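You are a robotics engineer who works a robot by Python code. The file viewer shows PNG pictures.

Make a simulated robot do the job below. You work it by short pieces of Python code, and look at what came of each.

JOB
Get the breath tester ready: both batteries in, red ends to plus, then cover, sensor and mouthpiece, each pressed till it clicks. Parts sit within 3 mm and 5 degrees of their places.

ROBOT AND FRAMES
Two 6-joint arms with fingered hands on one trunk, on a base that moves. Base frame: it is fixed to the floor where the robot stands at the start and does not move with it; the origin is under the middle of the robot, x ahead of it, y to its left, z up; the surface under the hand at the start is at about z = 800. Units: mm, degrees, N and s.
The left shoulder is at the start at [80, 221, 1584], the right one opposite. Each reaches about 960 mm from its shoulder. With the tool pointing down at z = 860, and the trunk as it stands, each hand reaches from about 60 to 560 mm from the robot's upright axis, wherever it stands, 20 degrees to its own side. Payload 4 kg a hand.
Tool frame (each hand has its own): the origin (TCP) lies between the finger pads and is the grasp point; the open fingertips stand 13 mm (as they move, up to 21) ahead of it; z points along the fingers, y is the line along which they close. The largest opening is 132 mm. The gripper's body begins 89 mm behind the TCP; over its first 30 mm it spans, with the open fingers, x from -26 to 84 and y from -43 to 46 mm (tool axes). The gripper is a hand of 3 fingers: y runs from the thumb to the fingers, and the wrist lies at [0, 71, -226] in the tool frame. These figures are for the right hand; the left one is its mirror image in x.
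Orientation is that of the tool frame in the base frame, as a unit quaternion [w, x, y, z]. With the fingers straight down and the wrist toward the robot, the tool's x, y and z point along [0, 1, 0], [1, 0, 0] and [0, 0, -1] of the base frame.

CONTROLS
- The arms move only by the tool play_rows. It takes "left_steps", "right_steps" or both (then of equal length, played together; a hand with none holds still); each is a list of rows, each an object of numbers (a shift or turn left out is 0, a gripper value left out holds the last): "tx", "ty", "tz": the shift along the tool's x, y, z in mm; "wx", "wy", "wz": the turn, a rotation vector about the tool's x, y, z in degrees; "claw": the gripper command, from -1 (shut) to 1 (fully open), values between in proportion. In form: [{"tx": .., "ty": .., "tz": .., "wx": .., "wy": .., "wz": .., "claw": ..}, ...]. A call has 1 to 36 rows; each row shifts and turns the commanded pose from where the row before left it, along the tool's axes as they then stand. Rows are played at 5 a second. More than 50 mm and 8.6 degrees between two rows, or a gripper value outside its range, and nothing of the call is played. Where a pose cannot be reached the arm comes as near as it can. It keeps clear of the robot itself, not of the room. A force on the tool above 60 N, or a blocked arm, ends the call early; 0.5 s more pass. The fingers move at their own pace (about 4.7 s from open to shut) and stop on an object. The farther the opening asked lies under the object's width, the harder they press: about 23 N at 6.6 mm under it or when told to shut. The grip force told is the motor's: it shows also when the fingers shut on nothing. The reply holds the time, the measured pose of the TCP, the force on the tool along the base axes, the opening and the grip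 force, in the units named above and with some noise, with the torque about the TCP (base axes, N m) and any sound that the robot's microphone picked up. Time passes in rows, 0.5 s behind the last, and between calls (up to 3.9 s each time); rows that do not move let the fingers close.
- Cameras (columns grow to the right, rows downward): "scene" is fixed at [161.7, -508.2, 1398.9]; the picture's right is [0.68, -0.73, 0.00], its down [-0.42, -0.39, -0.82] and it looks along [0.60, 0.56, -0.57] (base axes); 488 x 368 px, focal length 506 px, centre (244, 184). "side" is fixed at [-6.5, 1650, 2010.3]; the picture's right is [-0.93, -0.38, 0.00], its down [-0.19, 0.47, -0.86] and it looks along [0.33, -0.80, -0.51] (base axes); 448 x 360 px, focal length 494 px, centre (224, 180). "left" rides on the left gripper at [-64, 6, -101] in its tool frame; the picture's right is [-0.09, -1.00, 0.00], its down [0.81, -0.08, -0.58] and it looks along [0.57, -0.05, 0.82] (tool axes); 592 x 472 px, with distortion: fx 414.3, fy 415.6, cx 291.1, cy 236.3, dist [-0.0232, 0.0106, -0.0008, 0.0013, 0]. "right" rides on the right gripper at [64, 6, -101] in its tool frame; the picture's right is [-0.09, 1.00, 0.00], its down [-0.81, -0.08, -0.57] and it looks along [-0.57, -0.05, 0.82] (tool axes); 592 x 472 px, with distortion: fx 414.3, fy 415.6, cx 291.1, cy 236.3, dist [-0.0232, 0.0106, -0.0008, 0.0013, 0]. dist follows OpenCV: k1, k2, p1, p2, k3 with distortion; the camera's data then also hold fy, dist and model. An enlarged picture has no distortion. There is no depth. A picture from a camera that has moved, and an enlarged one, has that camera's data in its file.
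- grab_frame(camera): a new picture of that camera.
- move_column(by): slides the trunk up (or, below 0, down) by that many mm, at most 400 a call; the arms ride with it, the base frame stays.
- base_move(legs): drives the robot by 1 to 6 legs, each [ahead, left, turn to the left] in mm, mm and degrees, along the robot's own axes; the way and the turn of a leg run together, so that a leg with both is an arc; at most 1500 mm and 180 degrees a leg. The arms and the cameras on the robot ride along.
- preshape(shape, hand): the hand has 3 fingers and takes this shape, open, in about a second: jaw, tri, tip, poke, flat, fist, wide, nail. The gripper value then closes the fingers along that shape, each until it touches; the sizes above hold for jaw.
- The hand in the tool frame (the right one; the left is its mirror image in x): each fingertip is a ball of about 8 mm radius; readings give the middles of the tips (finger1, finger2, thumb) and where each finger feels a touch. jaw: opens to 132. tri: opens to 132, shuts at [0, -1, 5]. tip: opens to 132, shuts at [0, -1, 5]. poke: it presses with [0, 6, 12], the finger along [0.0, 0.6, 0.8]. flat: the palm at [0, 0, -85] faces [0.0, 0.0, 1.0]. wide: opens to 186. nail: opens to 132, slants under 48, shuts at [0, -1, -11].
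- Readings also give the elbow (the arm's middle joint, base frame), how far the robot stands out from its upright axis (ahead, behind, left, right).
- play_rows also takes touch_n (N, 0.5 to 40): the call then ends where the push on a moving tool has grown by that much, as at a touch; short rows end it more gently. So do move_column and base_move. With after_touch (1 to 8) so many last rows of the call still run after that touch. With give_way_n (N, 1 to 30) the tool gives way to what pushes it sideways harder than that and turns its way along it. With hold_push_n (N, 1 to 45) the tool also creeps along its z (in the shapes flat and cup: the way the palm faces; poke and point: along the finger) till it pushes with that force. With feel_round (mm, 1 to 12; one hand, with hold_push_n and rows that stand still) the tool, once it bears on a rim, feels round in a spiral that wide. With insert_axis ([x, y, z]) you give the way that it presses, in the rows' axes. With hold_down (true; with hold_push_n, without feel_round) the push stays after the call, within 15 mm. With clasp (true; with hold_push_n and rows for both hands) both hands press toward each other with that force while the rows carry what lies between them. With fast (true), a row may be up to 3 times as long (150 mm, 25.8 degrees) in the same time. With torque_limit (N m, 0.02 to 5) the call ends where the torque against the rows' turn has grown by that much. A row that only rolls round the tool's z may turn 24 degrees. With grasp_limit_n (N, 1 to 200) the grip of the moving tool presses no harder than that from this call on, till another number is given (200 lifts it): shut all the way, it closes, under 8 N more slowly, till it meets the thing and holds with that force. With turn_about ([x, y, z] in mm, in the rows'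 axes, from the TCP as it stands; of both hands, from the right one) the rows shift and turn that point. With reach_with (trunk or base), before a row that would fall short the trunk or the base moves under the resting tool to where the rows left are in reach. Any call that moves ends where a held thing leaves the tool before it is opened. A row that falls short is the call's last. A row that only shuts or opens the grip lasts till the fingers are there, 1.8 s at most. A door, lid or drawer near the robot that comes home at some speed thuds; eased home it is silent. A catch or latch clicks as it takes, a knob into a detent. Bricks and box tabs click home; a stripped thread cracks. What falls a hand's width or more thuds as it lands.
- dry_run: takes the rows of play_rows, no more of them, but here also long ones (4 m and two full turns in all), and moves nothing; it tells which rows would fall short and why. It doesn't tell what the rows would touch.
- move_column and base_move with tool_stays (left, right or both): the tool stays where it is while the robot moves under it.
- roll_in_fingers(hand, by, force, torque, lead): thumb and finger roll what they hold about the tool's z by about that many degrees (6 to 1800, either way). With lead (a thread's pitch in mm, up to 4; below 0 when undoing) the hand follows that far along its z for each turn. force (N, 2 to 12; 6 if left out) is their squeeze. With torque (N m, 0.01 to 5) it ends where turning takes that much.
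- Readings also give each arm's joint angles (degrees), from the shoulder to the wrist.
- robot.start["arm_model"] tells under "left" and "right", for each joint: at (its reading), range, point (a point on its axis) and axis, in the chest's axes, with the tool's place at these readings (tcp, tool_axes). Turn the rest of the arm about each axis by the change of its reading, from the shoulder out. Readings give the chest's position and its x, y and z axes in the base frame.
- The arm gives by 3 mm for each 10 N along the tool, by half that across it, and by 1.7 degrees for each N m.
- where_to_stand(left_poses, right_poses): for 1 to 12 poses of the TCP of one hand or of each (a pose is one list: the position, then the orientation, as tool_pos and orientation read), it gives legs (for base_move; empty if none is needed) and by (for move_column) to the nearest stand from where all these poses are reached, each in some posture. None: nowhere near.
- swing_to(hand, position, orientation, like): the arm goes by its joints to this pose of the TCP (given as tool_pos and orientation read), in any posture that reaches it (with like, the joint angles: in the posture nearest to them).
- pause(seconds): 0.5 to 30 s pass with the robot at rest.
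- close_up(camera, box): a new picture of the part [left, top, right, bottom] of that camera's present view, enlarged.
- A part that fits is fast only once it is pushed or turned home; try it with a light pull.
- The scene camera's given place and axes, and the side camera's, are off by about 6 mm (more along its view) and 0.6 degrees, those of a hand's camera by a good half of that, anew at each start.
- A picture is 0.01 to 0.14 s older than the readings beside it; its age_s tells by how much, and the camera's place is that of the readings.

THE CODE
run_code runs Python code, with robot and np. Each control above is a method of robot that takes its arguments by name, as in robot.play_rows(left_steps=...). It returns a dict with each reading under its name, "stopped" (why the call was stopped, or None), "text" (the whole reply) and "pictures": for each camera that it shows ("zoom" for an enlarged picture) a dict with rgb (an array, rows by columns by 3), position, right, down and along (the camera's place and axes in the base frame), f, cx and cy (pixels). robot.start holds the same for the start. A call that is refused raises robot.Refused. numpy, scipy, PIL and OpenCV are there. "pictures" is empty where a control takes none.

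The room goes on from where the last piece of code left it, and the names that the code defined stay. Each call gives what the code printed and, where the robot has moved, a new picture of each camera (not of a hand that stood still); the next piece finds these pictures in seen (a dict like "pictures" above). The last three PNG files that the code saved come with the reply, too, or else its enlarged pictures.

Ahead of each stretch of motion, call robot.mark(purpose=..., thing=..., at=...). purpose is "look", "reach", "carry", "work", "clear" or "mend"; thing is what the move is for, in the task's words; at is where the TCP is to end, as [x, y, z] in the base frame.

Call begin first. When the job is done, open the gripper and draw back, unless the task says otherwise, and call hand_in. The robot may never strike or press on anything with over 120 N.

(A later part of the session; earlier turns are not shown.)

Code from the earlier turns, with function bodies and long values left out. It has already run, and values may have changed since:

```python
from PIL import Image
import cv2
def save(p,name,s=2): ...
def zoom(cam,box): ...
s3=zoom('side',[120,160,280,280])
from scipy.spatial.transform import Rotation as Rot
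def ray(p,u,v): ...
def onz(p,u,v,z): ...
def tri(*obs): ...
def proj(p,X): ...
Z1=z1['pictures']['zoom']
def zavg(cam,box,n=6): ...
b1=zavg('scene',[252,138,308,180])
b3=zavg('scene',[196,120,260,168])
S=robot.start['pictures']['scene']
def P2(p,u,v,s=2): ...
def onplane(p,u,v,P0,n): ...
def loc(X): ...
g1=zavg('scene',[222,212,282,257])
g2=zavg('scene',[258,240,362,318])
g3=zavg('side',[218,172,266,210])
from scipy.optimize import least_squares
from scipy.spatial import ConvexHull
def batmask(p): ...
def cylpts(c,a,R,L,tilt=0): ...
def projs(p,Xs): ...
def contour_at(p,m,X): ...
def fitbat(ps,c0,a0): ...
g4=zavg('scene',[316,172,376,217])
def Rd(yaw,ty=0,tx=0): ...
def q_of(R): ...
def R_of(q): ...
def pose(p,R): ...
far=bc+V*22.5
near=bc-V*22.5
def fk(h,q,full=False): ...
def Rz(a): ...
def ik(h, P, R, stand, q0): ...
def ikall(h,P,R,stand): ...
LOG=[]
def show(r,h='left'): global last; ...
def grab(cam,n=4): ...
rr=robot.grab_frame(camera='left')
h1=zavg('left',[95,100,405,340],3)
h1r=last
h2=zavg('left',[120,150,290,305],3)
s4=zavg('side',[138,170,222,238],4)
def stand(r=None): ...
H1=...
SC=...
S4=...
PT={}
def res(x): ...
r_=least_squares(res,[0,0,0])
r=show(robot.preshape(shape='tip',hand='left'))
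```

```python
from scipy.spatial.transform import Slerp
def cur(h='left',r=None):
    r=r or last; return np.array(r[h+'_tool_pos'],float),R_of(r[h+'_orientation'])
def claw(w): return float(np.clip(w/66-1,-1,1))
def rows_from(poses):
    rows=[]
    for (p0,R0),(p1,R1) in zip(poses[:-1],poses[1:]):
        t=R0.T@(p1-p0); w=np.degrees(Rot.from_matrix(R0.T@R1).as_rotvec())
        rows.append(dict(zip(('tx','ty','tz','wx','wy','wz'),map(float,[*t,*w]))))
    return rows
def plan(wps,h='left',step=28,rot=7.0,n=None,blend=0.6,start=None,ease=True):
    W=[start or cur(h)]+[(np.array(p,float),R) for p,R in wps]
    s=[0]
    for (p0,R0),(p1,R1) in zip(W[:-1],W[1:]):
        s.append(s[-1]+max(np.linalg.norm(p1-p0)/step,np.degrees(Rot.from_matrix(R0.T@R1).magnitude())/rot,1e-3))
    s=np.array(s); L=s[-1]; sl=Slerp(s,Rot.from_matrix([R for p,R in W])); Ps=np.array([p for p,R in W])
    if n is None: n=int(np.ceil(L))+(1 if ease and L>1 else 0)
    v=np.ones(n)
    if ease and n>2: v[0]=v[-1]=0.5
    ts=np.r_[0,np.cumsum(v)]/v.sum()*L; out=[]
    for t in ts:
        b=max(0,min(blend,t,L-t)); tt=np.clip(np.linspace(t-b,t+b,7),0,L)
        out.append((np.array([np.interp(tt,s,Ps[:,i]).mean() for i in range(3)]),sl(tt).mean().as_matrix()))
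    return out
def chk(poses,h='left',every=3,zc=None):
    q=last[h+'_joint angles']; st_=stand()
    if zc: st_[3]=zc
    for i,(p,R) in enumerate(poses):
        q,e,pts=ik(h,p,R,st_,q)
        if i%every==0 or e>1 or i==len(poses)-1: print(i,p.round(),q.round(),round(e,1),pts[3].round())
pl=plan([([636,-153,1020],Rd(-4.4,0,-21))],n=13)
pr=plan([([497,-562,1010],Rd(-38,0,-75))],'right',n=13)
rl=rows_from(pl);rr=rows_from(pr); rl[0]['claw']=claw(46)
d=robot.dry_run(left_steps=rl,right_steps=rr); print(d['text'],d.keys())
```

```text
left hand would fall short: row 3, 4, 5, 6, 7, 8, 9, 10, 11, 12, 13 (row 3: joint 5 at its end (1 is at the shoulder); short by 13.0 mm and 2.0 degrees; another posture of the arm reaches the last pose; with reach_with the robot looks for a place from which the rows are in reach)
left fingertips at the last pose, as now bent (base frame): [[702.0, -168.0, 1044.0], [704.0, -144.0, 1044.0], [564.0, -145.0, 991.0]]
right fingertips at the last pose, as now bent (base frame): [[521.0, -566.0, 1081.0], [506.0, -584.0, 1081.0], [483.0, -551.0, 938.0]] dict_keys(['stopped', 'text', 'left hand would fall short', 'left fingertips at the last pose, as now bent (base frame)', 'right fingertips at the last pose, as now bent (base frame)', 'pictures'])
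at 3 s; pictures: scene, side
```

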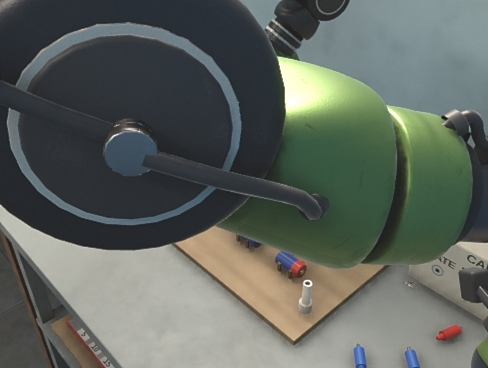

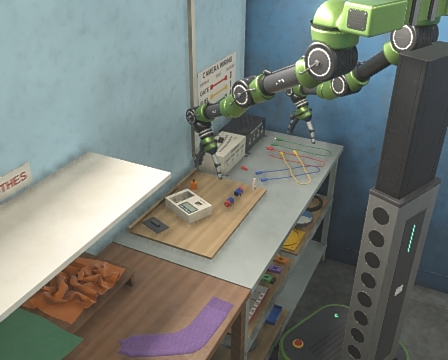

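```python
chk(pl,every=2)
def dry(poses,h='left'):
    t=robot.dry_run(**{h+'_steps':rows_from(poses)})['text']; return ' '.join(l for l in t.split('\n') if 'fingertips' not in l)
for wps in ([([636,-153,985],Rd(-4.4,0,-21))],[([636,-153,965],Rd(-4.4,0,-21))],[([700,-100,980],Rd(-18,0,-12)),([636,-153,970],Rd(-4.4,0,-21))]):
    pl=plan(wps,n=13); chk(pl); print(dry(pl))
```

```text
0 [738. -29. 986.] [   3.   53.    0.   12.   -2. -104.   -3.] 5.9 [ 524.   65. 1391.]
1 [734. -34. 987.] [   3.   53.    0.   12.   -1. -104.   -2.] 2.2 [ 523.   63. 1391.]
2 [725. -44. 990.] [   2.   45.    0.   29.    0. -112.    2.] 0.0 [ 493.   70. 1347.]
4 [708. -65. 996.] [  -1.   39.    0.   42.    4. -115.    9.] 3.6 [ 462.   74. 1315.]
5 [700. -75. 998.] [  -2.   36.    0.   47.    6. -115.   12.] 6.6 [ 449.   74. 1304.]
6 [ 691.  -86. 1001.] [  -3.   33.    0.   52.    7. -115.   16.] 7.9 [ 434.   76. 1292.]
7 [ 683.  -96. 1004.] [  -5.   31.    0.   57.    8. -115.   20.] 7.4 [ 420.   78. 1282.]
8 [ 674. -106. 1007.] [  -6.   29.    0.   62.   10. -115.   24.] 5.5 [ 407.   79. 1274.]
9 [ 666. -117. 1010.] [  -8.   27.    0.   65.   11. -115.   28.] 2.5 [ 397.   80. 1268.]
10 [ 657. -127. 1013.] [  -9.   26.    0.   68.   11. -115.   31.] 0.0 [ 388.   80. 1263.]
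12 [ 640. -148. 1019.] [ -13.   23.    0.   73.   12. -112.   39.] 0.0 [ 370.   79. 1255.]
13 [ 636. -153. 1020.] [ -14.   23.    0.   74.   12. -112.   41.] 0.0 [ 366.   79. 1254.]
0 [738. -29. 986.] [   3.   53.    0.   12.   -2. -104.   -3.] 5.9 [ 524.   65. 1391.]
1 [734. -34. 986.] [   3.   53.    0.   12.   -1. -104.   -2.] 2.7 [ 523.   63. 1390.]
3 [717. -55. 985.] [   1.   42.    0.   35.    2. -113.    5.] 0.0 [ 477.   72. 1329.]
6 [691. -86. 985.] [  -3.   33.    0.   51.    7. -114.   16.] 0.0 [ 434.   76. 1292.]
9 [ 666. -117.  985.] [  -8.   28.    0.   60.   10. -111.   27.] 0.0 [ 400.   78. 1270.]
12 [ 640. -148.  985.] [ -13.   24.    0.   66.   12. -107.   38.] 0.0 [ 371.   78. 1256.]
13 [ 636. -153.  985.] [ -14.   23.    0.   67.   12. -106.   39.] 0.0 [ 367.   78. 1254.]
left hand would fall short: row 4 (row 4: joint 5 at its end (1 is at the shoulder); short by 14.0 mm and 3.0 degrees; another posture of the arm reaches the last pose; with reach_with the robot looks for a place from which the rows are in reach)
0 [738. -29. 986.] [   3.   53.    0.   12.   -2. -104.   -3.] 5.9 [ 524.   65. 1391.]
1 [734. -34. 985.] [   3.   53.    0.   12.   -1. -104.   -2.] 3.0 [ 523.   63. 1390.]
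3 [717. -55. 981.] [  1.  57.   0.   2.   2. -97.   4.] 6.4 [ 529.   45. 1414.]
4 [708. -65. 980.] [ -1.  57.   0.   2.   4. -96.   7.] 11.9 [ 524.   39. 1412.]
5 [700. -75. 978.] [ -2.  57.   0.   2.   5. -94.  10.] 17.1 [ 520.   33. 1411.]
6 [691. -86. 976.] [ -3.  56.   0.   2.   6. -93.  13.] 22.1 [ 515.   26. 1409.]
7 [683. -96. 974.] [ -5.  56.   0.   2.   7. -92.  16.] 27.0 [ 510.   20. 1407.]
8 [ 674. -106.  973.] [ -6.  56.   0.   2.   9. -90.  19.] 31.5 [ 504.   13. 1406.]
9 [ 666. -117.  971.] [ -8.  56.   0.   2.  10. -89.  23.] 35.8 [ 498.    6. 1404.]
10 [ 657. -127.  969.] [ -9.  55.   0.   2.  10. -87.  26.] 39.7 [ 492.   -1. 1403.]
11 [ 649. -137.  968.] [-11.  55.   0.   2.  11. -85.  30.] 43.3 [ 485.   -9. 1401.]
12 [ 640. -148.  966.] [-13.  55.   0.   2.  11. -83.  33.] 46.4 [ 478.  -16. 1400.]
13 [ 636. -153.  965.] [-14.  55.   0.   2.  12. -82.  35.] 47.9 [ 474.  -20. 1399.]
every row is in reach
0 [738. -29. 986.] [   3.   53.    0.   12.   -2. -104.   -3.] 5.9 [ 524.   65. 1391.]
1 [735. -35. 985.] [   3.   53.    0.   12.   -1. -104.   -2.] 3.2 [ 523.   63. 1390.]
3 [722. -59. 983.] [   1.   43.    0.   32.    2. -110.    4.] 0.0 [ 483.   69. 1337.]
6 [702. -95. 980.] [  -3.   35.    0.   47.    7. -110.   14.] 0.0 [ 442.   71. 1300.]
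9 [ 673. -123.  976.] [  -8.   29.    0.   57.   10. -108.   25.] 0.0 [ 405.   74. 1275.]
12 [ 641. -149.  971.] [ -13.   24.    0.   63.   12. -104.   37.] 0.0 [ 373.   76. 1258.]
13 [ 636. -153.  970.] [ -14.   24.    0.   64.   12. -103.   39.] 0.0 [ 368.   76. 1256.]
every row is in reach
at 3 s; pictures: scene, side
```

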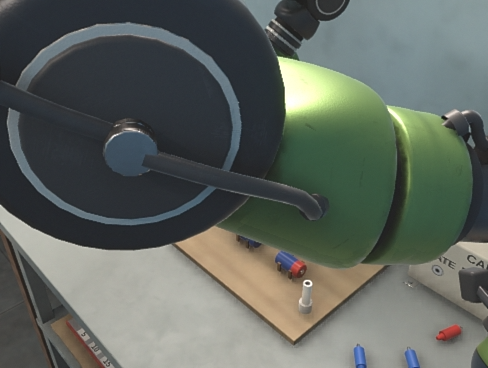

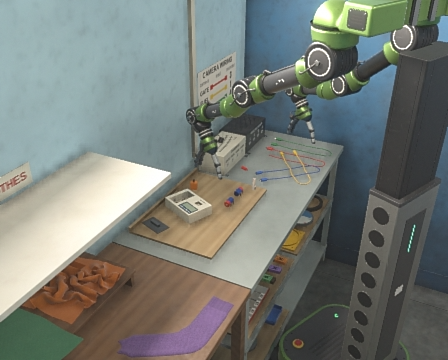

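```python
_ik=ik
def ik(h,P,R,stand_,q0):
    q0=np.array(q0,float); 
    if q0[3]<30: q0[1]-=(30-q0[3])/2; q0[3]=30
    return _ik(h,P,R,stand_,q0)
rl=rows_from(pl); rl[0]['claw']=claw(44)
robot.mark(purpose='reach',thing='first battery',at=[636,-153,870])
r=show(robot.play_rows(left_steps=rl,right_steps=rr))
if r['stopped'] is None:
    h4=grab('left',3); h4r=last
    r=show(robot.move_column(by=-100,tool_stays='right')); show(r,'right')
```

```text
t 4.6 stopped None | pos [724.1, -42.1, 987.2] F [-0.6, -0.4, -1.5] T [-0.01, -0.01, -0.02] w 42.7 g 0.0
  yaw -25.6 z [0.051, -0.017, -0.999] q [1.6, 40.6, 0.0, 38.3, 0.4, -115.6, 1.1] tips [[-11.9, 28.6, 4.8], [11.1, 29.6, 5.5], [0.1, -28.8, 3.0]] elbow [479.7, 79.7, 1321.6] chest [65.8, 40.1, 1582.9]
   right hand out of reach, approached as far as the arm can row 2 (row 2: joint 5 at its end (1 is at the shoulder); short by 4.0 mm and 6.0 degrees)
   left joints allow a turn about the tool's z of [170.0, -170.0]
   right joints allow a turn about the tool's z of [180.0, -160.0]
t 5.2 stopped None | pos [725.1, -42.0, 987.6] F [-0.8, 0.7, -0.4] T [0.0, -0.01, 0.02] w 44.0 g 0.1
  yaw -25.4 z [0.052, -0.019, -0.998] q [1.7, 40.7, 0.0, 37.7, 0.3, -115.2, 1.0] tips [[-11.4, 30.3, 5.3], [11.7, 29.7, 5.2], [-0.5, -31.0, 4.4]] elbow [479.2, 81.6, 1324.8] chest [65.8, 40.1, 1582.9]
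   right hand out of reach, approached as far as the arm can row 1
t 5.2 stopped None | pos [461.9, -512.8, 984.7] F [-0.6, -1.6, -0.4] T [0.0, -0.01, 0.02] w 131.8 g 0.1
  yaw -28.5 z [0.04, -0.028, -0.999] q [7.7, 39.3, 0.0, 39.9, -5.1, -115.8, -7.8] tips [[11.6, 74.6, 5.5], [-12.1, 74.1, 4.7], [-0.3, -74.9, 3.7]] elbow [245.7, -349.9, 1316.4] chest [65.8, 40.1, 1582.9]
   right hand out of reach, approached as far as the arm can row 1
at 5 s; pictures: scene, right, left, side
```

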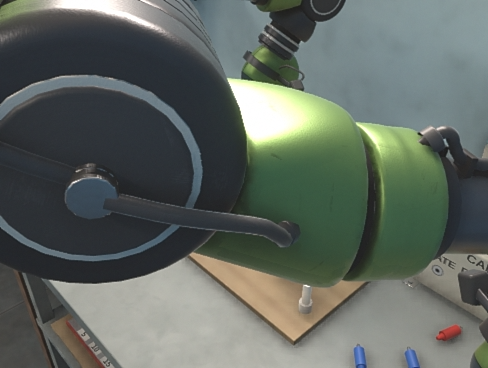

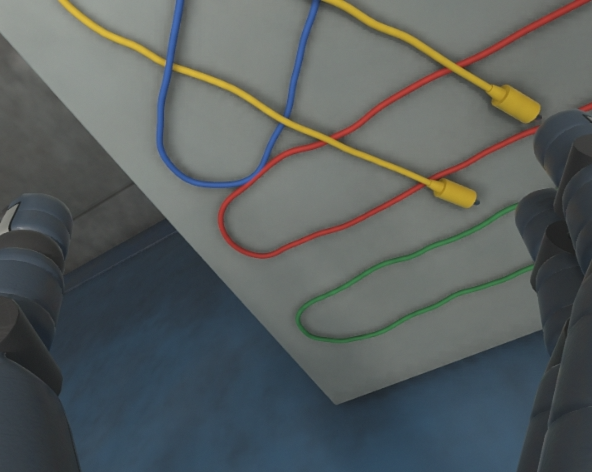

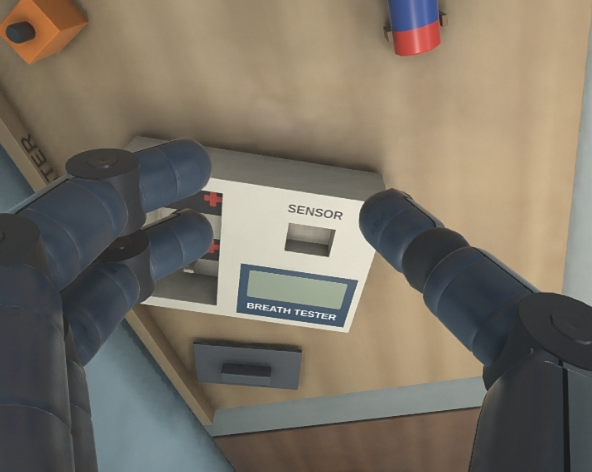

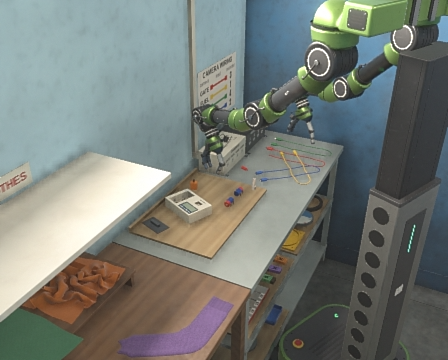

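```python
def tocam(p,r=None,h='left'):
    P,R=cur(h,r); q=dict(p); q['position']=R.T@(p['position']-P)
    for k in('right','down','along'): q[k]=R.T@p[k]
    return q
h5=grab('left',3); h5r=last; T=tocam(h5); print(T['position'])
X_=np.array([1.,0,0])
print('DIP f1',onplane(T,99,158,np.array([-21.,0,0]),X_),'PIP f1',onplane(T,-5,232,np.array([-23.,0,0]),X_),'thumb DIP',onplane(T,435,256,np.array([0.,0,0]),X_),'thumb PIP',onplane(T,562,322,np.array([-12.,0,0]),X_))
print([proj(T,t) for t in last['left_fingertips']])
save(h5,'a.png')
def jplan(h,P,R,n,like=None,zc=None,fast_wrist=0.0):
    st_=stand(); p0,R0=cur(h); q0=np.array(last[h+'_joint angles'],float)
    q1,e,_=ik(h,P,R,st_,q0 if like is None else like); assert e<1,e
    Rb=Rz(st_[2]); c=np.array([st_[0],st_[1],st_[3]])+Rb@np.array([4,-2,0])
    def F(q):
        p,r=fk(h,q); return Rb@p+c,Rb@r
    pa,Ra=F(q0); dp=p0-pa; dw=Rot.from_matrix(R0@Ra.T).as_rotvec()
    v=np.ones(n);v[0]=v[-1]=.5; out=[]
    for t in np.r_[0,np.cumsum(v)]/v.sum():
        p,r=F(q0+(q1-q0)*t); out.append((p+dp*(1-t),Rot.from_rotvec(dw*(1-t)).as_matrix()@r))
    return out
pl=jplan('left',[636,-153,970],Rd(-4.4,0,-21),11)
pr=jplan('right',[497,-562,1010],Rd(-38,0,-75),11,like=[0,30,0,80,0,-60,0])
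chk(pl);chk(pr,'right',2);print(dry(pl),dry(pr,'right'))
```

```text
[ -63.3    7.1 -100.4]
DIP f1 [-21.   46.1 -15.3] PIP f1 [-23.   49.7 -47.7] thumb DIP [  0.  -37.1 -14. ] thumb PIP [-12.  -47.5 -47.9]
[array([190.3, 163.4]), array([195.7, 232.2]), array([398.2, 215.4])]
0 [725. -42. 988.] [   2.   44.    0.   31.    0. -112.    1.] 0.0 [ 489.   74. 1341.]
3 [711. -74. 978.] [  -2.   38.    0.   41.    3. -111.   10.] 0.0 [ 457.   69. 1313.]
6 [ 687. -109.  972.] [  -7.   32.    0.   51.    7. -108.   22.] 0.0 [ 421.   68. 1287.]
9 [ 655. -140.  970.] [ -11.   26.    0.   60.   10. -105.   33.] 0.0 [ 386.   72. 1265.]
11 [ 636. -153.  970.] [ -14.   24.    0.   64.   12. -103.   39.] 0.0 [ 368.   76. 1256.]
0 [ 462. -513.  985.] [   7.   43.    0.   32.   -5. -112.   -7.] 0.0 [ 253. -354. 1337.]
2 [ 476. -526.  959.] [   8.   37.    0.   41.   -4. -104.   -6.] 0.0 [ 228. -338. 1306.]
4 [ 492. -541.  941.] [  8.  29.   0.  51.  -3. -91.  -5.] 0.0 [ 194. -316. 1273.]
6 [ 503. -553.  943.] [  9.  21.   0.  60.  -2. -78.  -4.] 0.0 [ 159. -292. 1248.]
8 [ 506. -561.  963.] [  9.  14.   0.  68.  -1. -65.  -2.] 0.0 [ 122. -266. 1229.]
10 [ 500. -563.  999.] [ 10.   6.   0.  77.  -0. -52.  -1.] 0.0 [  85. -238. 1215.]
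11 [ 497. -562. 1010.] [ 10.   5.   0.  79.   0. -49.  -0.] 0.0 [  76. -231. 1213.]
every row is in reach every row is in reach
at 5 s; pictures: scene, side, a.png
```

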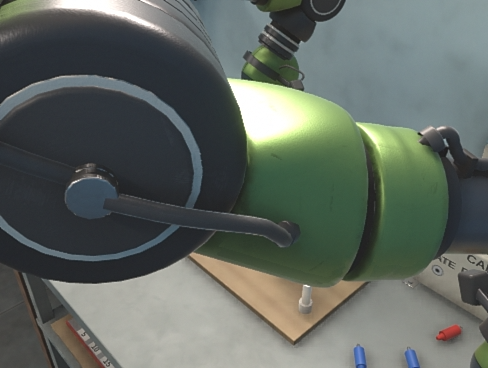

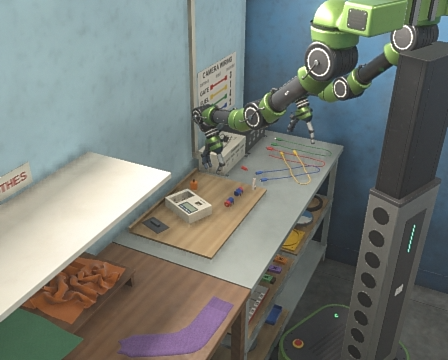

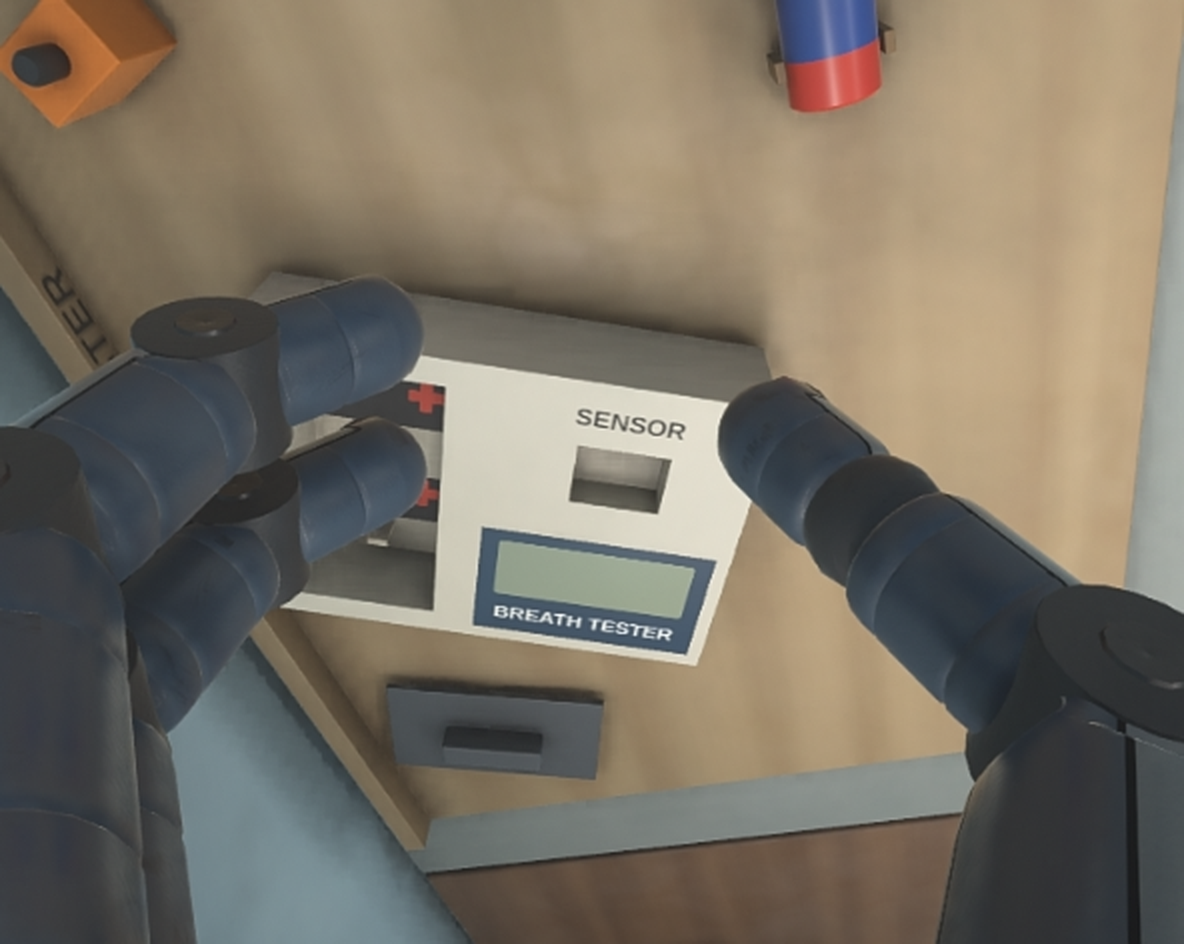

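```python
def ok(r): return r['stopped'] is None and not any('out of reach' in k for k in r)
robot.mark(purpose='reach',thing='first battery',at=[636,-153,870])
r=show(robot.play_rows(left_steps=rows_from(pl),right_steps=rows_from(pr)))
if ok(r):
    h6=grab('left',3); h6r=last
    r=show(robot.move_column(by=-100,tool_stays='right')); show(r,'right')
```

```text
t 8.8 stopped None | pos [636.9, -155.2, 969.0] F [0.0, -0.6, 0.0] T [-0.02, 0.03, -0.02] w 44.0 g 0.1
  yaw -4.6 z [0.354, -0.024, -0.935] q [-14.5, 22.8, 0.0, 65.9, 11.9, -103.7, 39.4] tips [[-11.4, 30.3, 5.3], [11.7, 29.7, 5.2], [-0.5, -31.0, 4.4]] elbow [372.4, 79.3, 1256.0] chest [63.8, 40.1, 1583.9]
   left joints allow a turn about the tool's z of [220.0, -130.0]
   right joints allow a turn about the tool's z of [160.0, -160.0]
t 10.9 stopped None | pos [636.4, -155.5, 871.1] F [0.3, 0.3, -0.2] T [0.01, 0.02, 0.02] w 44.0 g 0.1
  yaw -4.6 z [0.354, -0.024, -0.935] q [-14.5, 22.7, 0.0, 66.3, 11.9, -103.9, 39.5] tips [[-11.4, 30.3, 5.3], [11.7, 29.7, 5.2], [-0.5, -31.0, 4.4]] elbow [367.3, 77.5, 1151.5] chest [63.5, 39.3, 1483.0]
t 10.9 stopped None | pos [495.1, -561.0, 1011.5] F [0.4, 0.4, -0.1] T [-0.01, -0.01, -0.01] w 131.8 g 0.0
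  yaw -38.0 z [0.763, -0.591, -0.26] q [10.6, 2.1, 0.0, 99.4, 0.6, -66.3, -0.9] tips [[11.6, 74.6, 5.5], [-12.1, 74.1, 4.7], [-0.3, -74.9, 3.7]] elbow [70.6, -225.7, 1109.4] chest [63.5, 39.3, 1483.0]
at 11 s; pictures: scene, right, left, side
```

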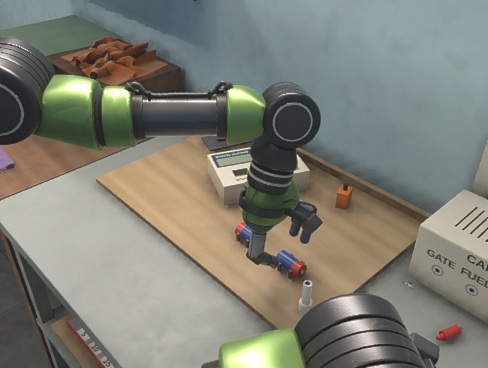

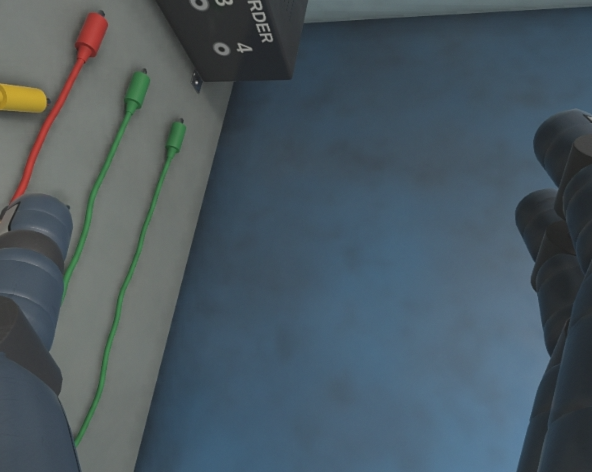

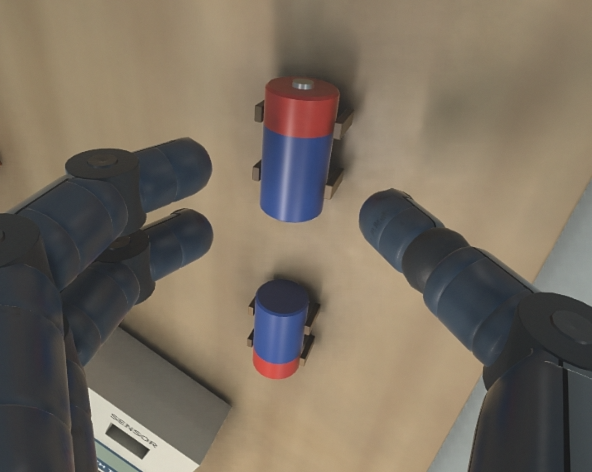

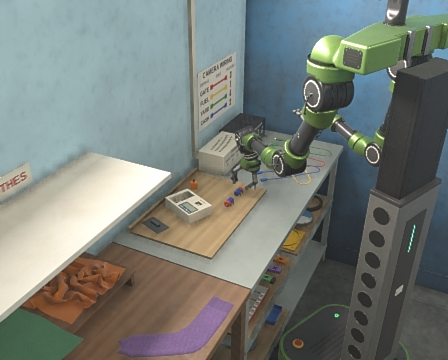

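```python
h7=grab('left',4); h7r=last
def tipsw(r=None):
    P,R=cur('left',r); return np.array((r or last)['left_fingertips'])@R.T+P
def sphere_outline(p,c,rad):
    d=c-p['position']; L=np.linalg.norm(d); d=d/L; a=np.cross(d,[0.3,0.2,1]); a/=np.linalg.norm(a); b=np.cross(d,a); t=np.linspace(0,2*np.pi,40)
    return projs(p,c+rad/np.sqrt(1-(rad/L)**2)*(np.outer(np.cos(t),a)+np.outer(np.sin(t),b)))
def overlay(p,name,curves=(),pts=(),s=2):
    im=cv2.resize(p['rgb'],None,fx=s,fy=s,interpolation=cv2.INTER_CUBIC).copy()
    for c in curves: cv2.polylines(im,[np.round(((np.array(c)+.5)*s-.5)*16).astype(np.int32)],True,(0,255,0),1,cv2.LINE_AA,4)
    for c in pts: cv2.circle(im,tuple(int(v) for v in np.round((np.array(c)+.5)*s-.5)),2,(255,255,0),-1)
    Image.fromarray(im).save(name)
def hull(p,X):
    q=projs(p,X); return q[ConvexHull(q).vertices]
BA=np.array([662.9,-51.2,820.8]);BB=np.array([656.0,-150.2,820.4]);ab=np.radians(85.7)
sc7=zavg('scene',[232,200,332,290],3); sd7=zavg('side',[218,165,272,210],3)
for p,nm in((h7,'a.png'),(sc7,'b.png'),(sd7,'c.png')):
    overlay(p,nm,[sphere_outline(p,c,8) for c in tipsw()]+[hull(p,cylpts(c,ab,13,48.6)) for c in(BA,BB)],[proj(p,x) for x in PT.values()])
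```

```text
at 11 s; pictures: a.png, b.png, c.png
```

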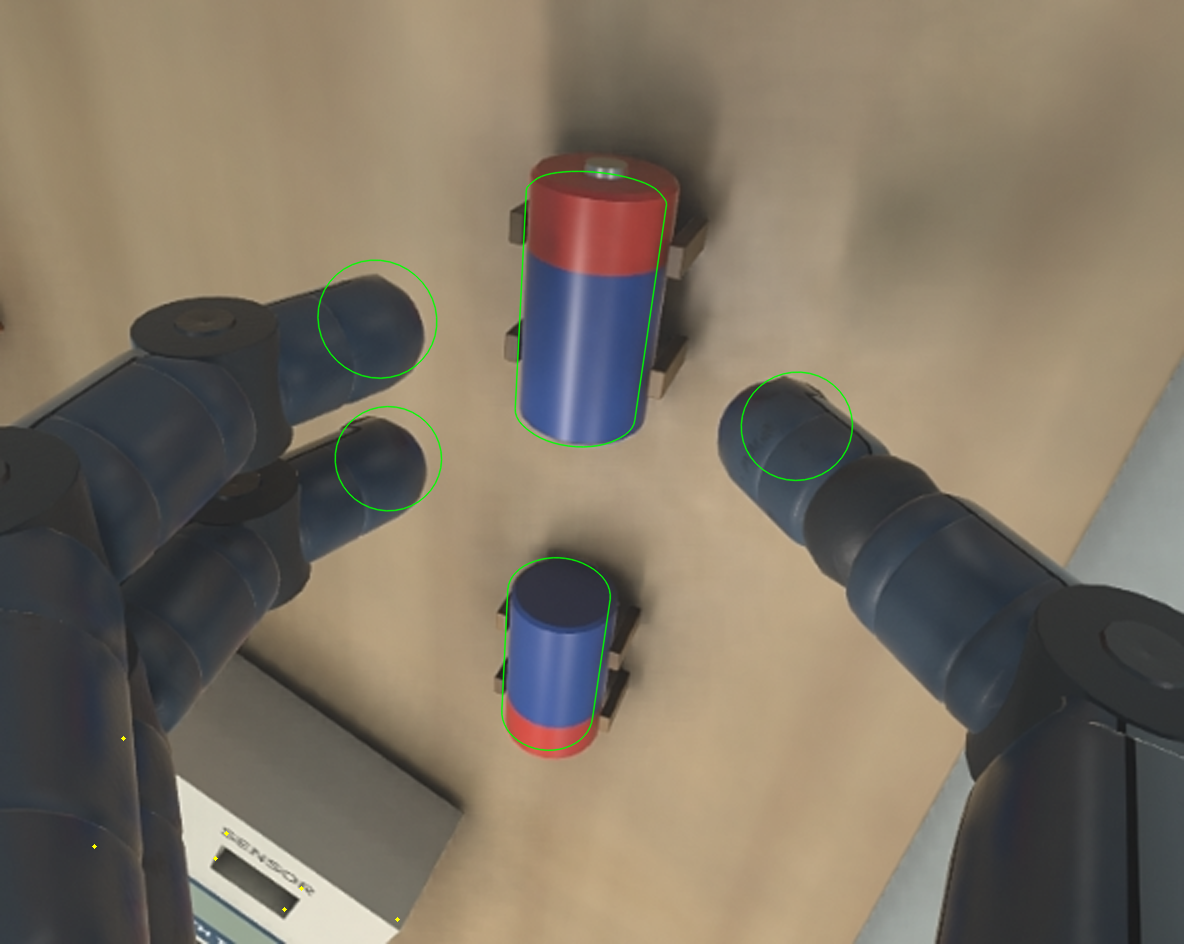

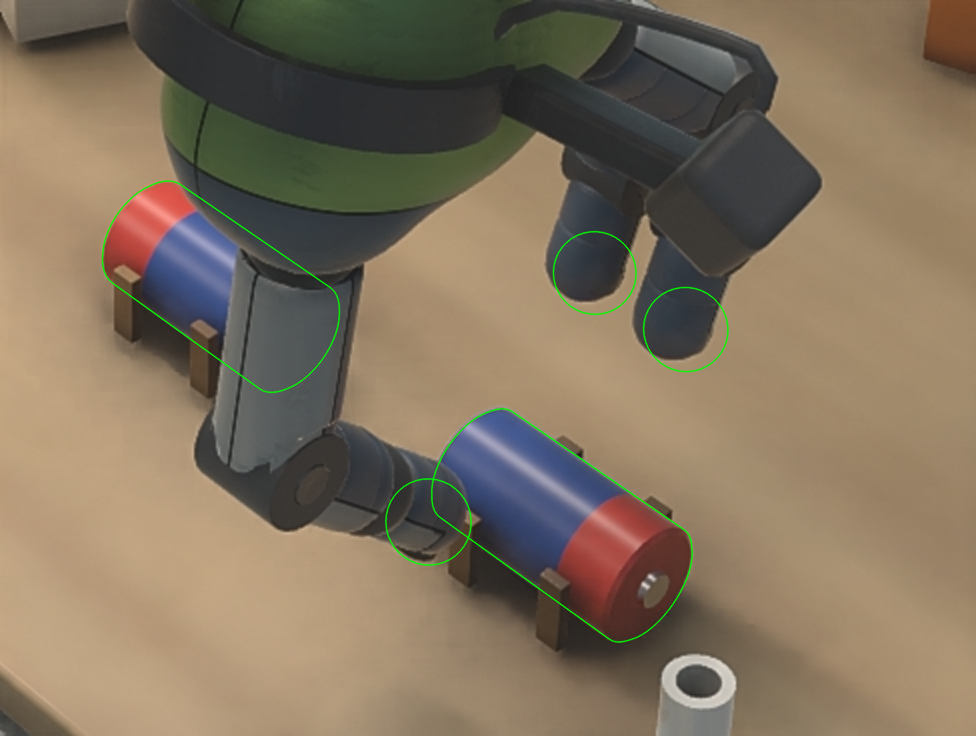

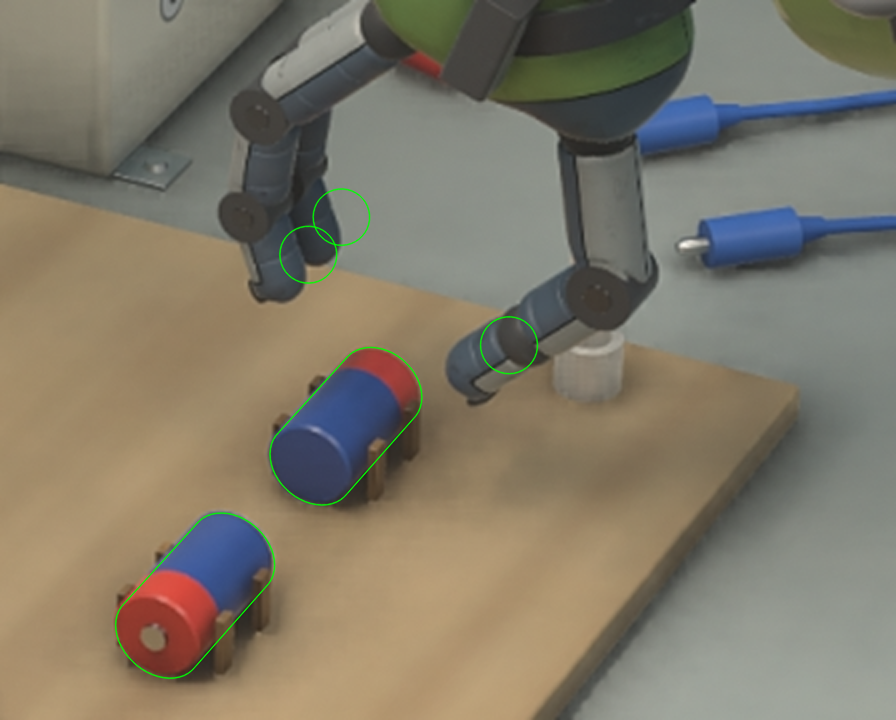

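```python
save(h6,'a.png')
p=robot.start['pictures']['left']
overlay(p,'b.png',[sphere_outline(p,c,8) for c in tipsw(robot.start)])
h7z=zavg('left',[200,65,400,225],3); save(h7z,'c.png')
print(tocam(h7,h7r)['position'],tocam(h6,h6r)['position'],tocam(h1,h1r)['position'],tocam(p,robot.start)['position'])
for a,b in ((h7,h7r),(h6,h6r),(h1,h1r),(h5,h5r),(p,robot.start)):
    T=tocam(a,b); print(np.array([T['right'],T['down'],T['along']]).round(4).tolist())
```

```text
[ -62.2    6.3 -100.5] [ -63.6    7.5 -100.1] [ -60.9    6.3 -100.2] [ -64.6    7.8 -102. ]
[[-0.0942, -0.9956, 0.0029], [0.815, -0.0788, -0.5741], [0.5718, -0.0517, 0.8187]]
[[-0.0935, -0.9957, 0.0006], [0.8154, -0.0769, -0.5738], [0.5713, -0.0531, 0.8191]]
[[-0.0899, -0.996, 0.001], [0.8139, -0.0741, -0.5763], [0.5741, -0.051, 0.8172]]
[[-0.0921, -0.9957, -0.0015], [0.8148, -0.0745, -0.5747], [0.5722, -0.0542, 0.8184]]
[[-0.0923, -0.9957, 0.002], [0.8144, -0.0767, -0.5751], [0.5728, -0.0513, 0.8181]]
at 11 s; pictures: a.png, b.png, c.png
```

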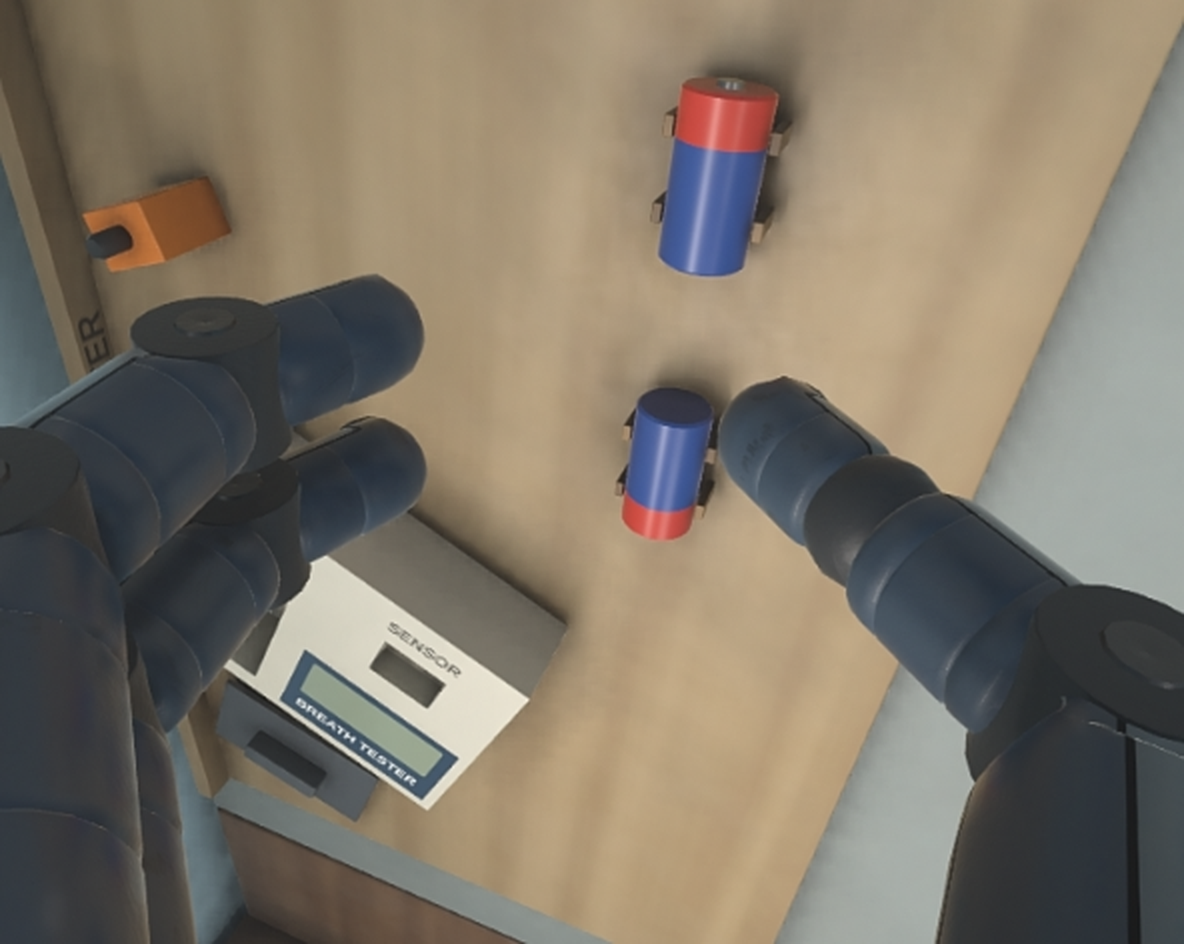

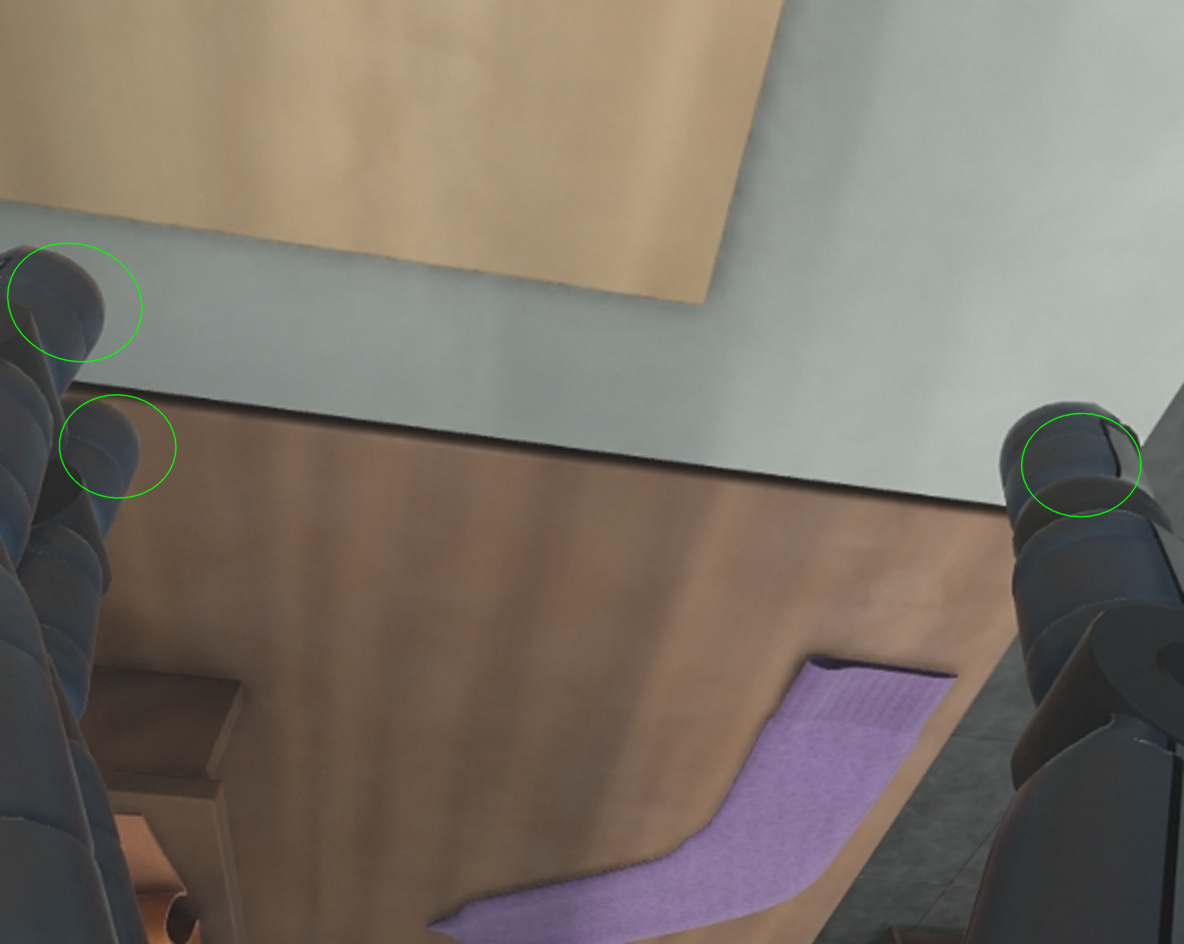

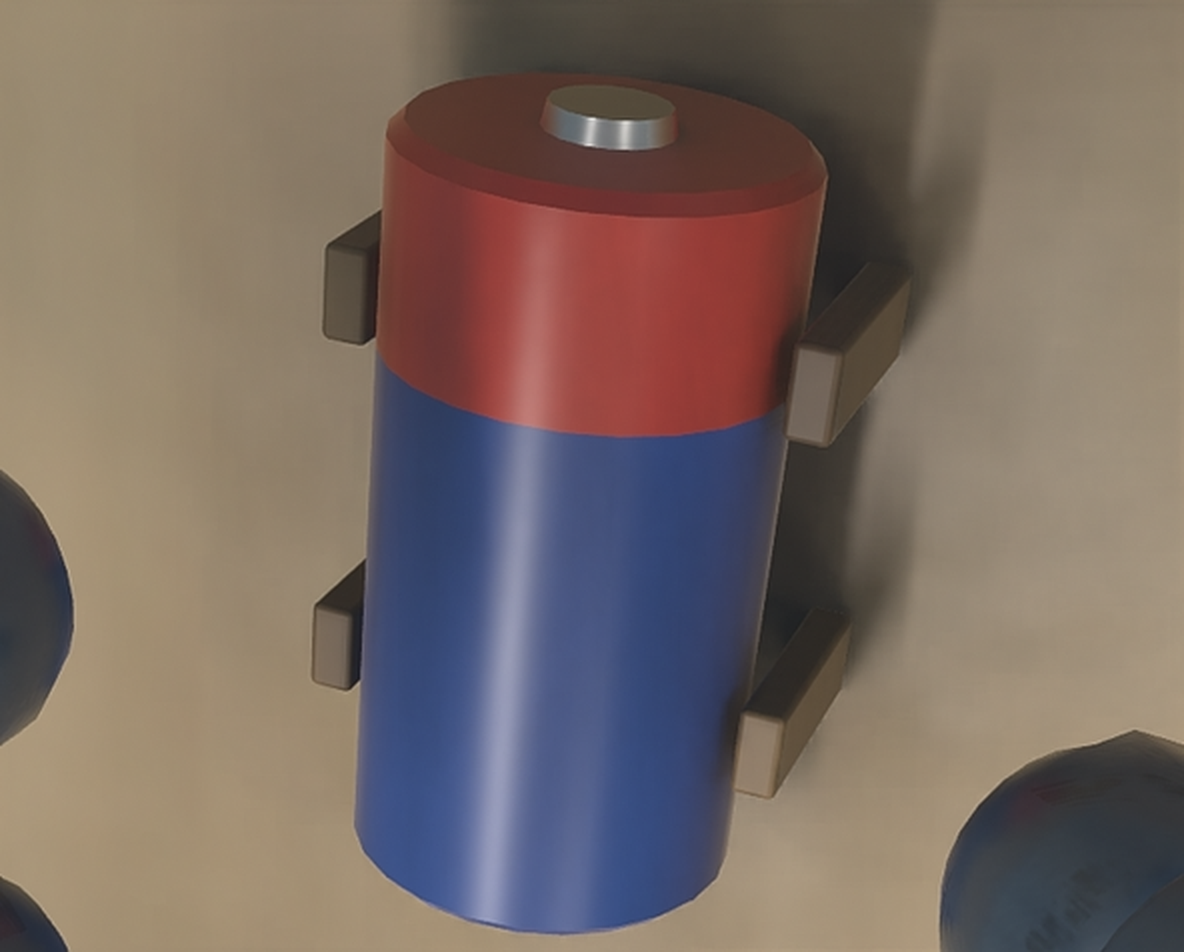

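```python
CP=np.array([-63.8,6.4,-101.0]); CR=Rot.from_matrix(np.array([[-0.093,-0.9957,0.001],[0.8149,-0.0767,-0.5745],[0.572,-0.0525,0.8185]]).T).as_matrix()
def camR(p): return Rot.from_matrix(np.c_[p['right'],p['down'],p['along']]).as_matrix()
def tool_of(p):
    R=camR(p)@CR.T; return p['position']-R@CP,R
def kind(p):
    return 0 if abs(p['position'][2]-1398.9)<.5 else 1 if p['position'][2]>2000 else 2
CAL=np.zeros((3,6))
def fix(p,cal=None):
    c=(CAL if cal is None else cal)[kind(p)]
    if '_R' not in p: p['_R']=camR(p)
    R=p['_R']; q=dict(p); q['position']=p['position']+R@c[:3]
    R2=R@Rot.from_rotvec(np.radians(c[3:])).as_matrix(); q['right'],q['down'],q['along']=R2.T
    return q
OBS=[]  # name,pic,u,v,sigma(px of that picture)
def add(n,o,s=0.8): OBS.append((n,o[0],o[1],o[2],s))
for k in H1: add(k,P2(h1,*H1[k])); add(k,SC[k]); add(k,P2(s4,*S4[k]))
for k,q in {'top_near':(528,698),'top_FL':(427,809),'bot_near':(567,627),'s2':(446,686),'s1':(427,708),'s4':(370,665),'s3':(385,643),'nip':(98,246),'B1':(759,232),'B2':(776,144),'B3':(657,212),'B4':(670,125),'cov_left':(358,821)}.items(): add(k,P2(h6,*q))
for k,q in {'top_FL':(696,664),'s2':(672,459),'s1':(659,513),'s4':(569,501),'s3':(577,446),'nip':(29,67),'A1':(890,41),'A3':(775,72),'cov_left':(596,779)}.items(): add(k,P2(h5,*q))
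for k,q in {'top_near':(400,930),'bot_near':(464,812),'s2':(301,898),'s1':(285,919),'s4':(210,866),'s3':(223,844)}.items(): add(k,P2(h7,*q))
for k,q in {'B1':(759,754),'B2':(814,395),'B3':(332,646),'B4':(345,296)}.items(): add(k,P2(h7z,*q),1.5)
L0=robot.start['pictures']['left']
add('bcl',P2(L0,704,304)); add('bcl',(S,96,179)); add('bcl',P2(s3,514,572))
add('bot_near',(Z1,112,319));add('bot_near',P2(s4,784,463)); add('nip',P2(g4,486,197));add('nip',P2(s4,594,102))
add('cov_left',P2(b3,77,268)); add('cov_left',P2(s4,212,671))
for n,a,b in [('A1',P2(g1,259,353),P2(g3,244,594)),('A2',P2(g1,412,462),P2(g3,288,544)),('A3',P2(g1,462,231),P2(g3,130,564)),('A4',P2(g1,616,337),P2(g3,175,515)),
 ('B1',P2(g2,199,219),P2(g3,422,394)),('B2',P2(g2,301,292),P2(g3,462,348)),('B3',P2(g2,317,138),P2(g3,311,366)),('B4',P2(g2,420,208),P2(g3,353,320)),('mouth',P2(g2,467,408),P2(g3,674,132))]: add(n,a,1);add(n,b,1)
KNOWN={}
P7,R7=tool_of(h7); print(P7,cur()[0])
for i,(t,a,b,c) in enumerate(zip([[-12,30,5],[12,30,5],[0,-30.7,4]],[(365,335),(374,470),(774,433)],[(676,317),(588,259),(424,512)],[(312,238),(277,274),(475,371)])):
    KNOWN['t%d'%i]=P7+R7@t; add('t%d'%i,P2(h7,*a),2); add('t%d'%i,P2(sc7,*b),1.5 if i<2 else 3); add('t%d'%i,P2(sd7,*c),1.5)
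P0_,R0_=tool_of(L0)
for i,(t,a) in enumerate(zip([[-12,74,5],[12,74,5],[0,-75,4]],[(38,306),(81,450),(1060,454)])):
    KNOWN['o%d'%i]=P0_+R0_@t; add('o%d'%i,P2(L0,*a),3)
def BA_():
    global CAL,W
    names=sorted({o[0] for o in OBS}); ix={n:i for i,n in enumerate(names)}
    X0=np.array([KNOWN[n] if n in KNOWN else tri(*[(fix(o[1]),o[2],o[3]) for o in OBS if o[0]==n])[0] for n in names])
    G={}
    for o in OBS: G.setdefault(id(o[1]),[]).append(o)
    G=[(g[0][1],[ix[o[0]] for o in g],np.array([o[2:4] for o in g],float),np.array([o[4] for o in g])[:,None]) for g in G.values()]
    sig=np.array([[4,4,7,.4,.4,.4],[4,4,7,.4,.4,.4],[2,2,3,.25,.25,.25]])
    lev=[[ix[k] for k in H1],[ix[a+b] for a in 'AB' for b in '1234']]
    def res(x):
        cal=x[:18].reshape(3,6);X=x[18:].reshape(-1,3)
        out=[((projs(fix(p,cal),X[i])-uv)/s).ravel() for p,i,uv,s in G]
        out+=[(cal/sig).ravel()]+[(X[ix[n]]-v)/0.5 for n,v in KNOWN.items()]+[(X[l,2]-X[l,2].mean())/0.15 for l in lev]
        return np.concatenate(out)
    r=least_squares(res,np.r_[CAL.ravel(),X0.ravel()],loss='soft_l1',x_scale='jac')
    CAL=r.x[:18].reshape(3,6); W=dict(zip(names,r.x[18:].reshape(-1,3)))
    print(CAL.round(2).tolist(),'rms',np.sqrt(np.mean(r.fun**2)),np.abs(r.fun).max())
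BA_()
for k,v in W.items(): print(k,v,(v-KNOWN[k]) if k in KNOWN else '')
print('B',fitbat([fix(g2),fix(g3),fix(h6),fix(h7)],[656,-150,822],np.radians(86)))
print('A',fitbat([fix(g1),fix(g3),fix(h7)],[663,-52,822],np.radians(86)))
```

```text
[ 636.7 -154.   870.6] [ 636.4 -155.5  871.1]
[[2.91, 0.8, -6.62, 0.03, -0.21, 0.04], [-2.11, 0.95, -7.97, 0.16, 0.23, -0.29], [1.68, -2.05, 0.85, -0.71, 0.09, 0.26]] rms 0.7997988675303207 3.80513246231434
A1 [643.  -42.3 829.6] 
A2 [641.2 -66.5 829.6] 
A3 [673.  -44.4 829.6] 
A4 [671.1 -68.6 829.6] 
B1 [ 635.6 -142.6  829.6] 
B2 [ 634.  -166.5  829.6] 
B3 [ 665.5 -144.6  829.6] 
B4 [ 663.8 -168.6  829.6] 
bay_f [889.8  66.5 860.1] 
bay_l [843.   92.1 860.1] 
bay_n [794.5   3.5 860.1] 
bay_r [841.4 -22.  860.1] 
bcl [582.8 310.2 811.2] 
bot_near [697.5  45.1 816.8] 
cov_left [839.2 265.1 822.1] 
mouth [ 600.4 -224.   867.4] 
nip [ 856.7 -118.1  862.2] 
o0 [707.  244.6 980.7] [0.1 0.  0.1]
o1 [707.  268.6 980.7] [ 0.1 -0.   0.1]
o2 [558.  256.4 981.6] [ 0.1 -0.1 -0.2]
s1 [746.2  73.  860.2] 
s2 [735.   52.6 860.1] 
s3 [762.6  37.6 860.1] 
s4 [773.6  58.4 860.1] 
t0 [ 665.6 -167.8  876.9] [0.1 0.4 0.3]
t1 [ 667.6 -144.4  876.9] [ 0.2 -0.1  0.2]
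t2 [ 610.  -152.   855.5] [ 0.5 -0.2 -0.4]
top_FL [754.4 151.5 860.1] 
top_far [908.8  67.3 860.1] 
top_near [697.2  45.8 860.1] 
top_right [850.9 -38.1 860.1] 
B (array([ 650.6, -154.6,  825.6]), np.float64(85.68878530556479), array([12.7, 48.1]), np.float64(0.6489235417327497))
A (array([657.5, -55.9, 825.8]), np.float64(85.65738163700627), array([12.7, 48.6]), np.float64(0.6503514370901967))
at 11 s; pictures: none, as the robot has not moved
```

```python
def now():
    return tool_of(robot.grab_frame(camera='left')['pictures']['left'])
def go(wps,w=None,wrow=0,extra=0,test=True,step=28,rot=7.0,n=None,blend=0.6,**kw):
    pl=plan(wps,start=now(),step=step,rot=rot,n=n,blend=blend); rl=rows_from(pl)
    if test:
        d=dry(pl)
        if 'every row' not in d: print(d); chk(pl); raise RuntimeError('short')
    if w is not None: rl[wrow]['claw']=claw(w)
    r=show(robot.play_rows(left_steps=rl+[{}]*extra,**kw)); print('  cam-derived',now()[0],'aim',pl[-1][0]); return r
BB=np.array([650.3,-155.4,825.4]);BA=np.array([657.3,-55.4,825.5])
Rg=Rd(-4.3,0,-21); Pg=BB-11*Rg[:,2]+[0,0,0.5]
robot.mark(purpose='reach',thing='first battery',at=Pg.tolist())
r=go([(Pg,Rg)],w=36,step=12)
p=fix(grab('left',2)); print(fitbat([p],BB,ab))
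```

```text
t 12.1 stopped None | pos [645.8, -156.2, 836.0] F [0.0, 0.9, -0.2] T [0.0, -0.02, -0.01] w 37.6 g 0.0
  yaw -4.4 z [0.358, -0.028, -0.933] q [-13.9, 25.4, 0.0, 56.3, 11.4, -96.6, 37.4] tips [[-11.7, 25.8, 4.9], [13.1, 25.4, 5.5], [0.1, -27.6, 4.2]] elbow [377.0, 68.2, 1161.3] chest [63.5, 39.3, 1483.1]
   left joints allow a turn about the tool's z of [220.0, -130.0]
  cam-derived [ 646.6 -156.3  835.8] aim [ 646.4 -155.1  836.2]
(array([ 661.6, -138.3,  795.3]), np.float64(85.58004071075356), array([16.2, 62.3]), np.float64(0.4549111914250315))
at 12 s; pictures: scene, left, side
```

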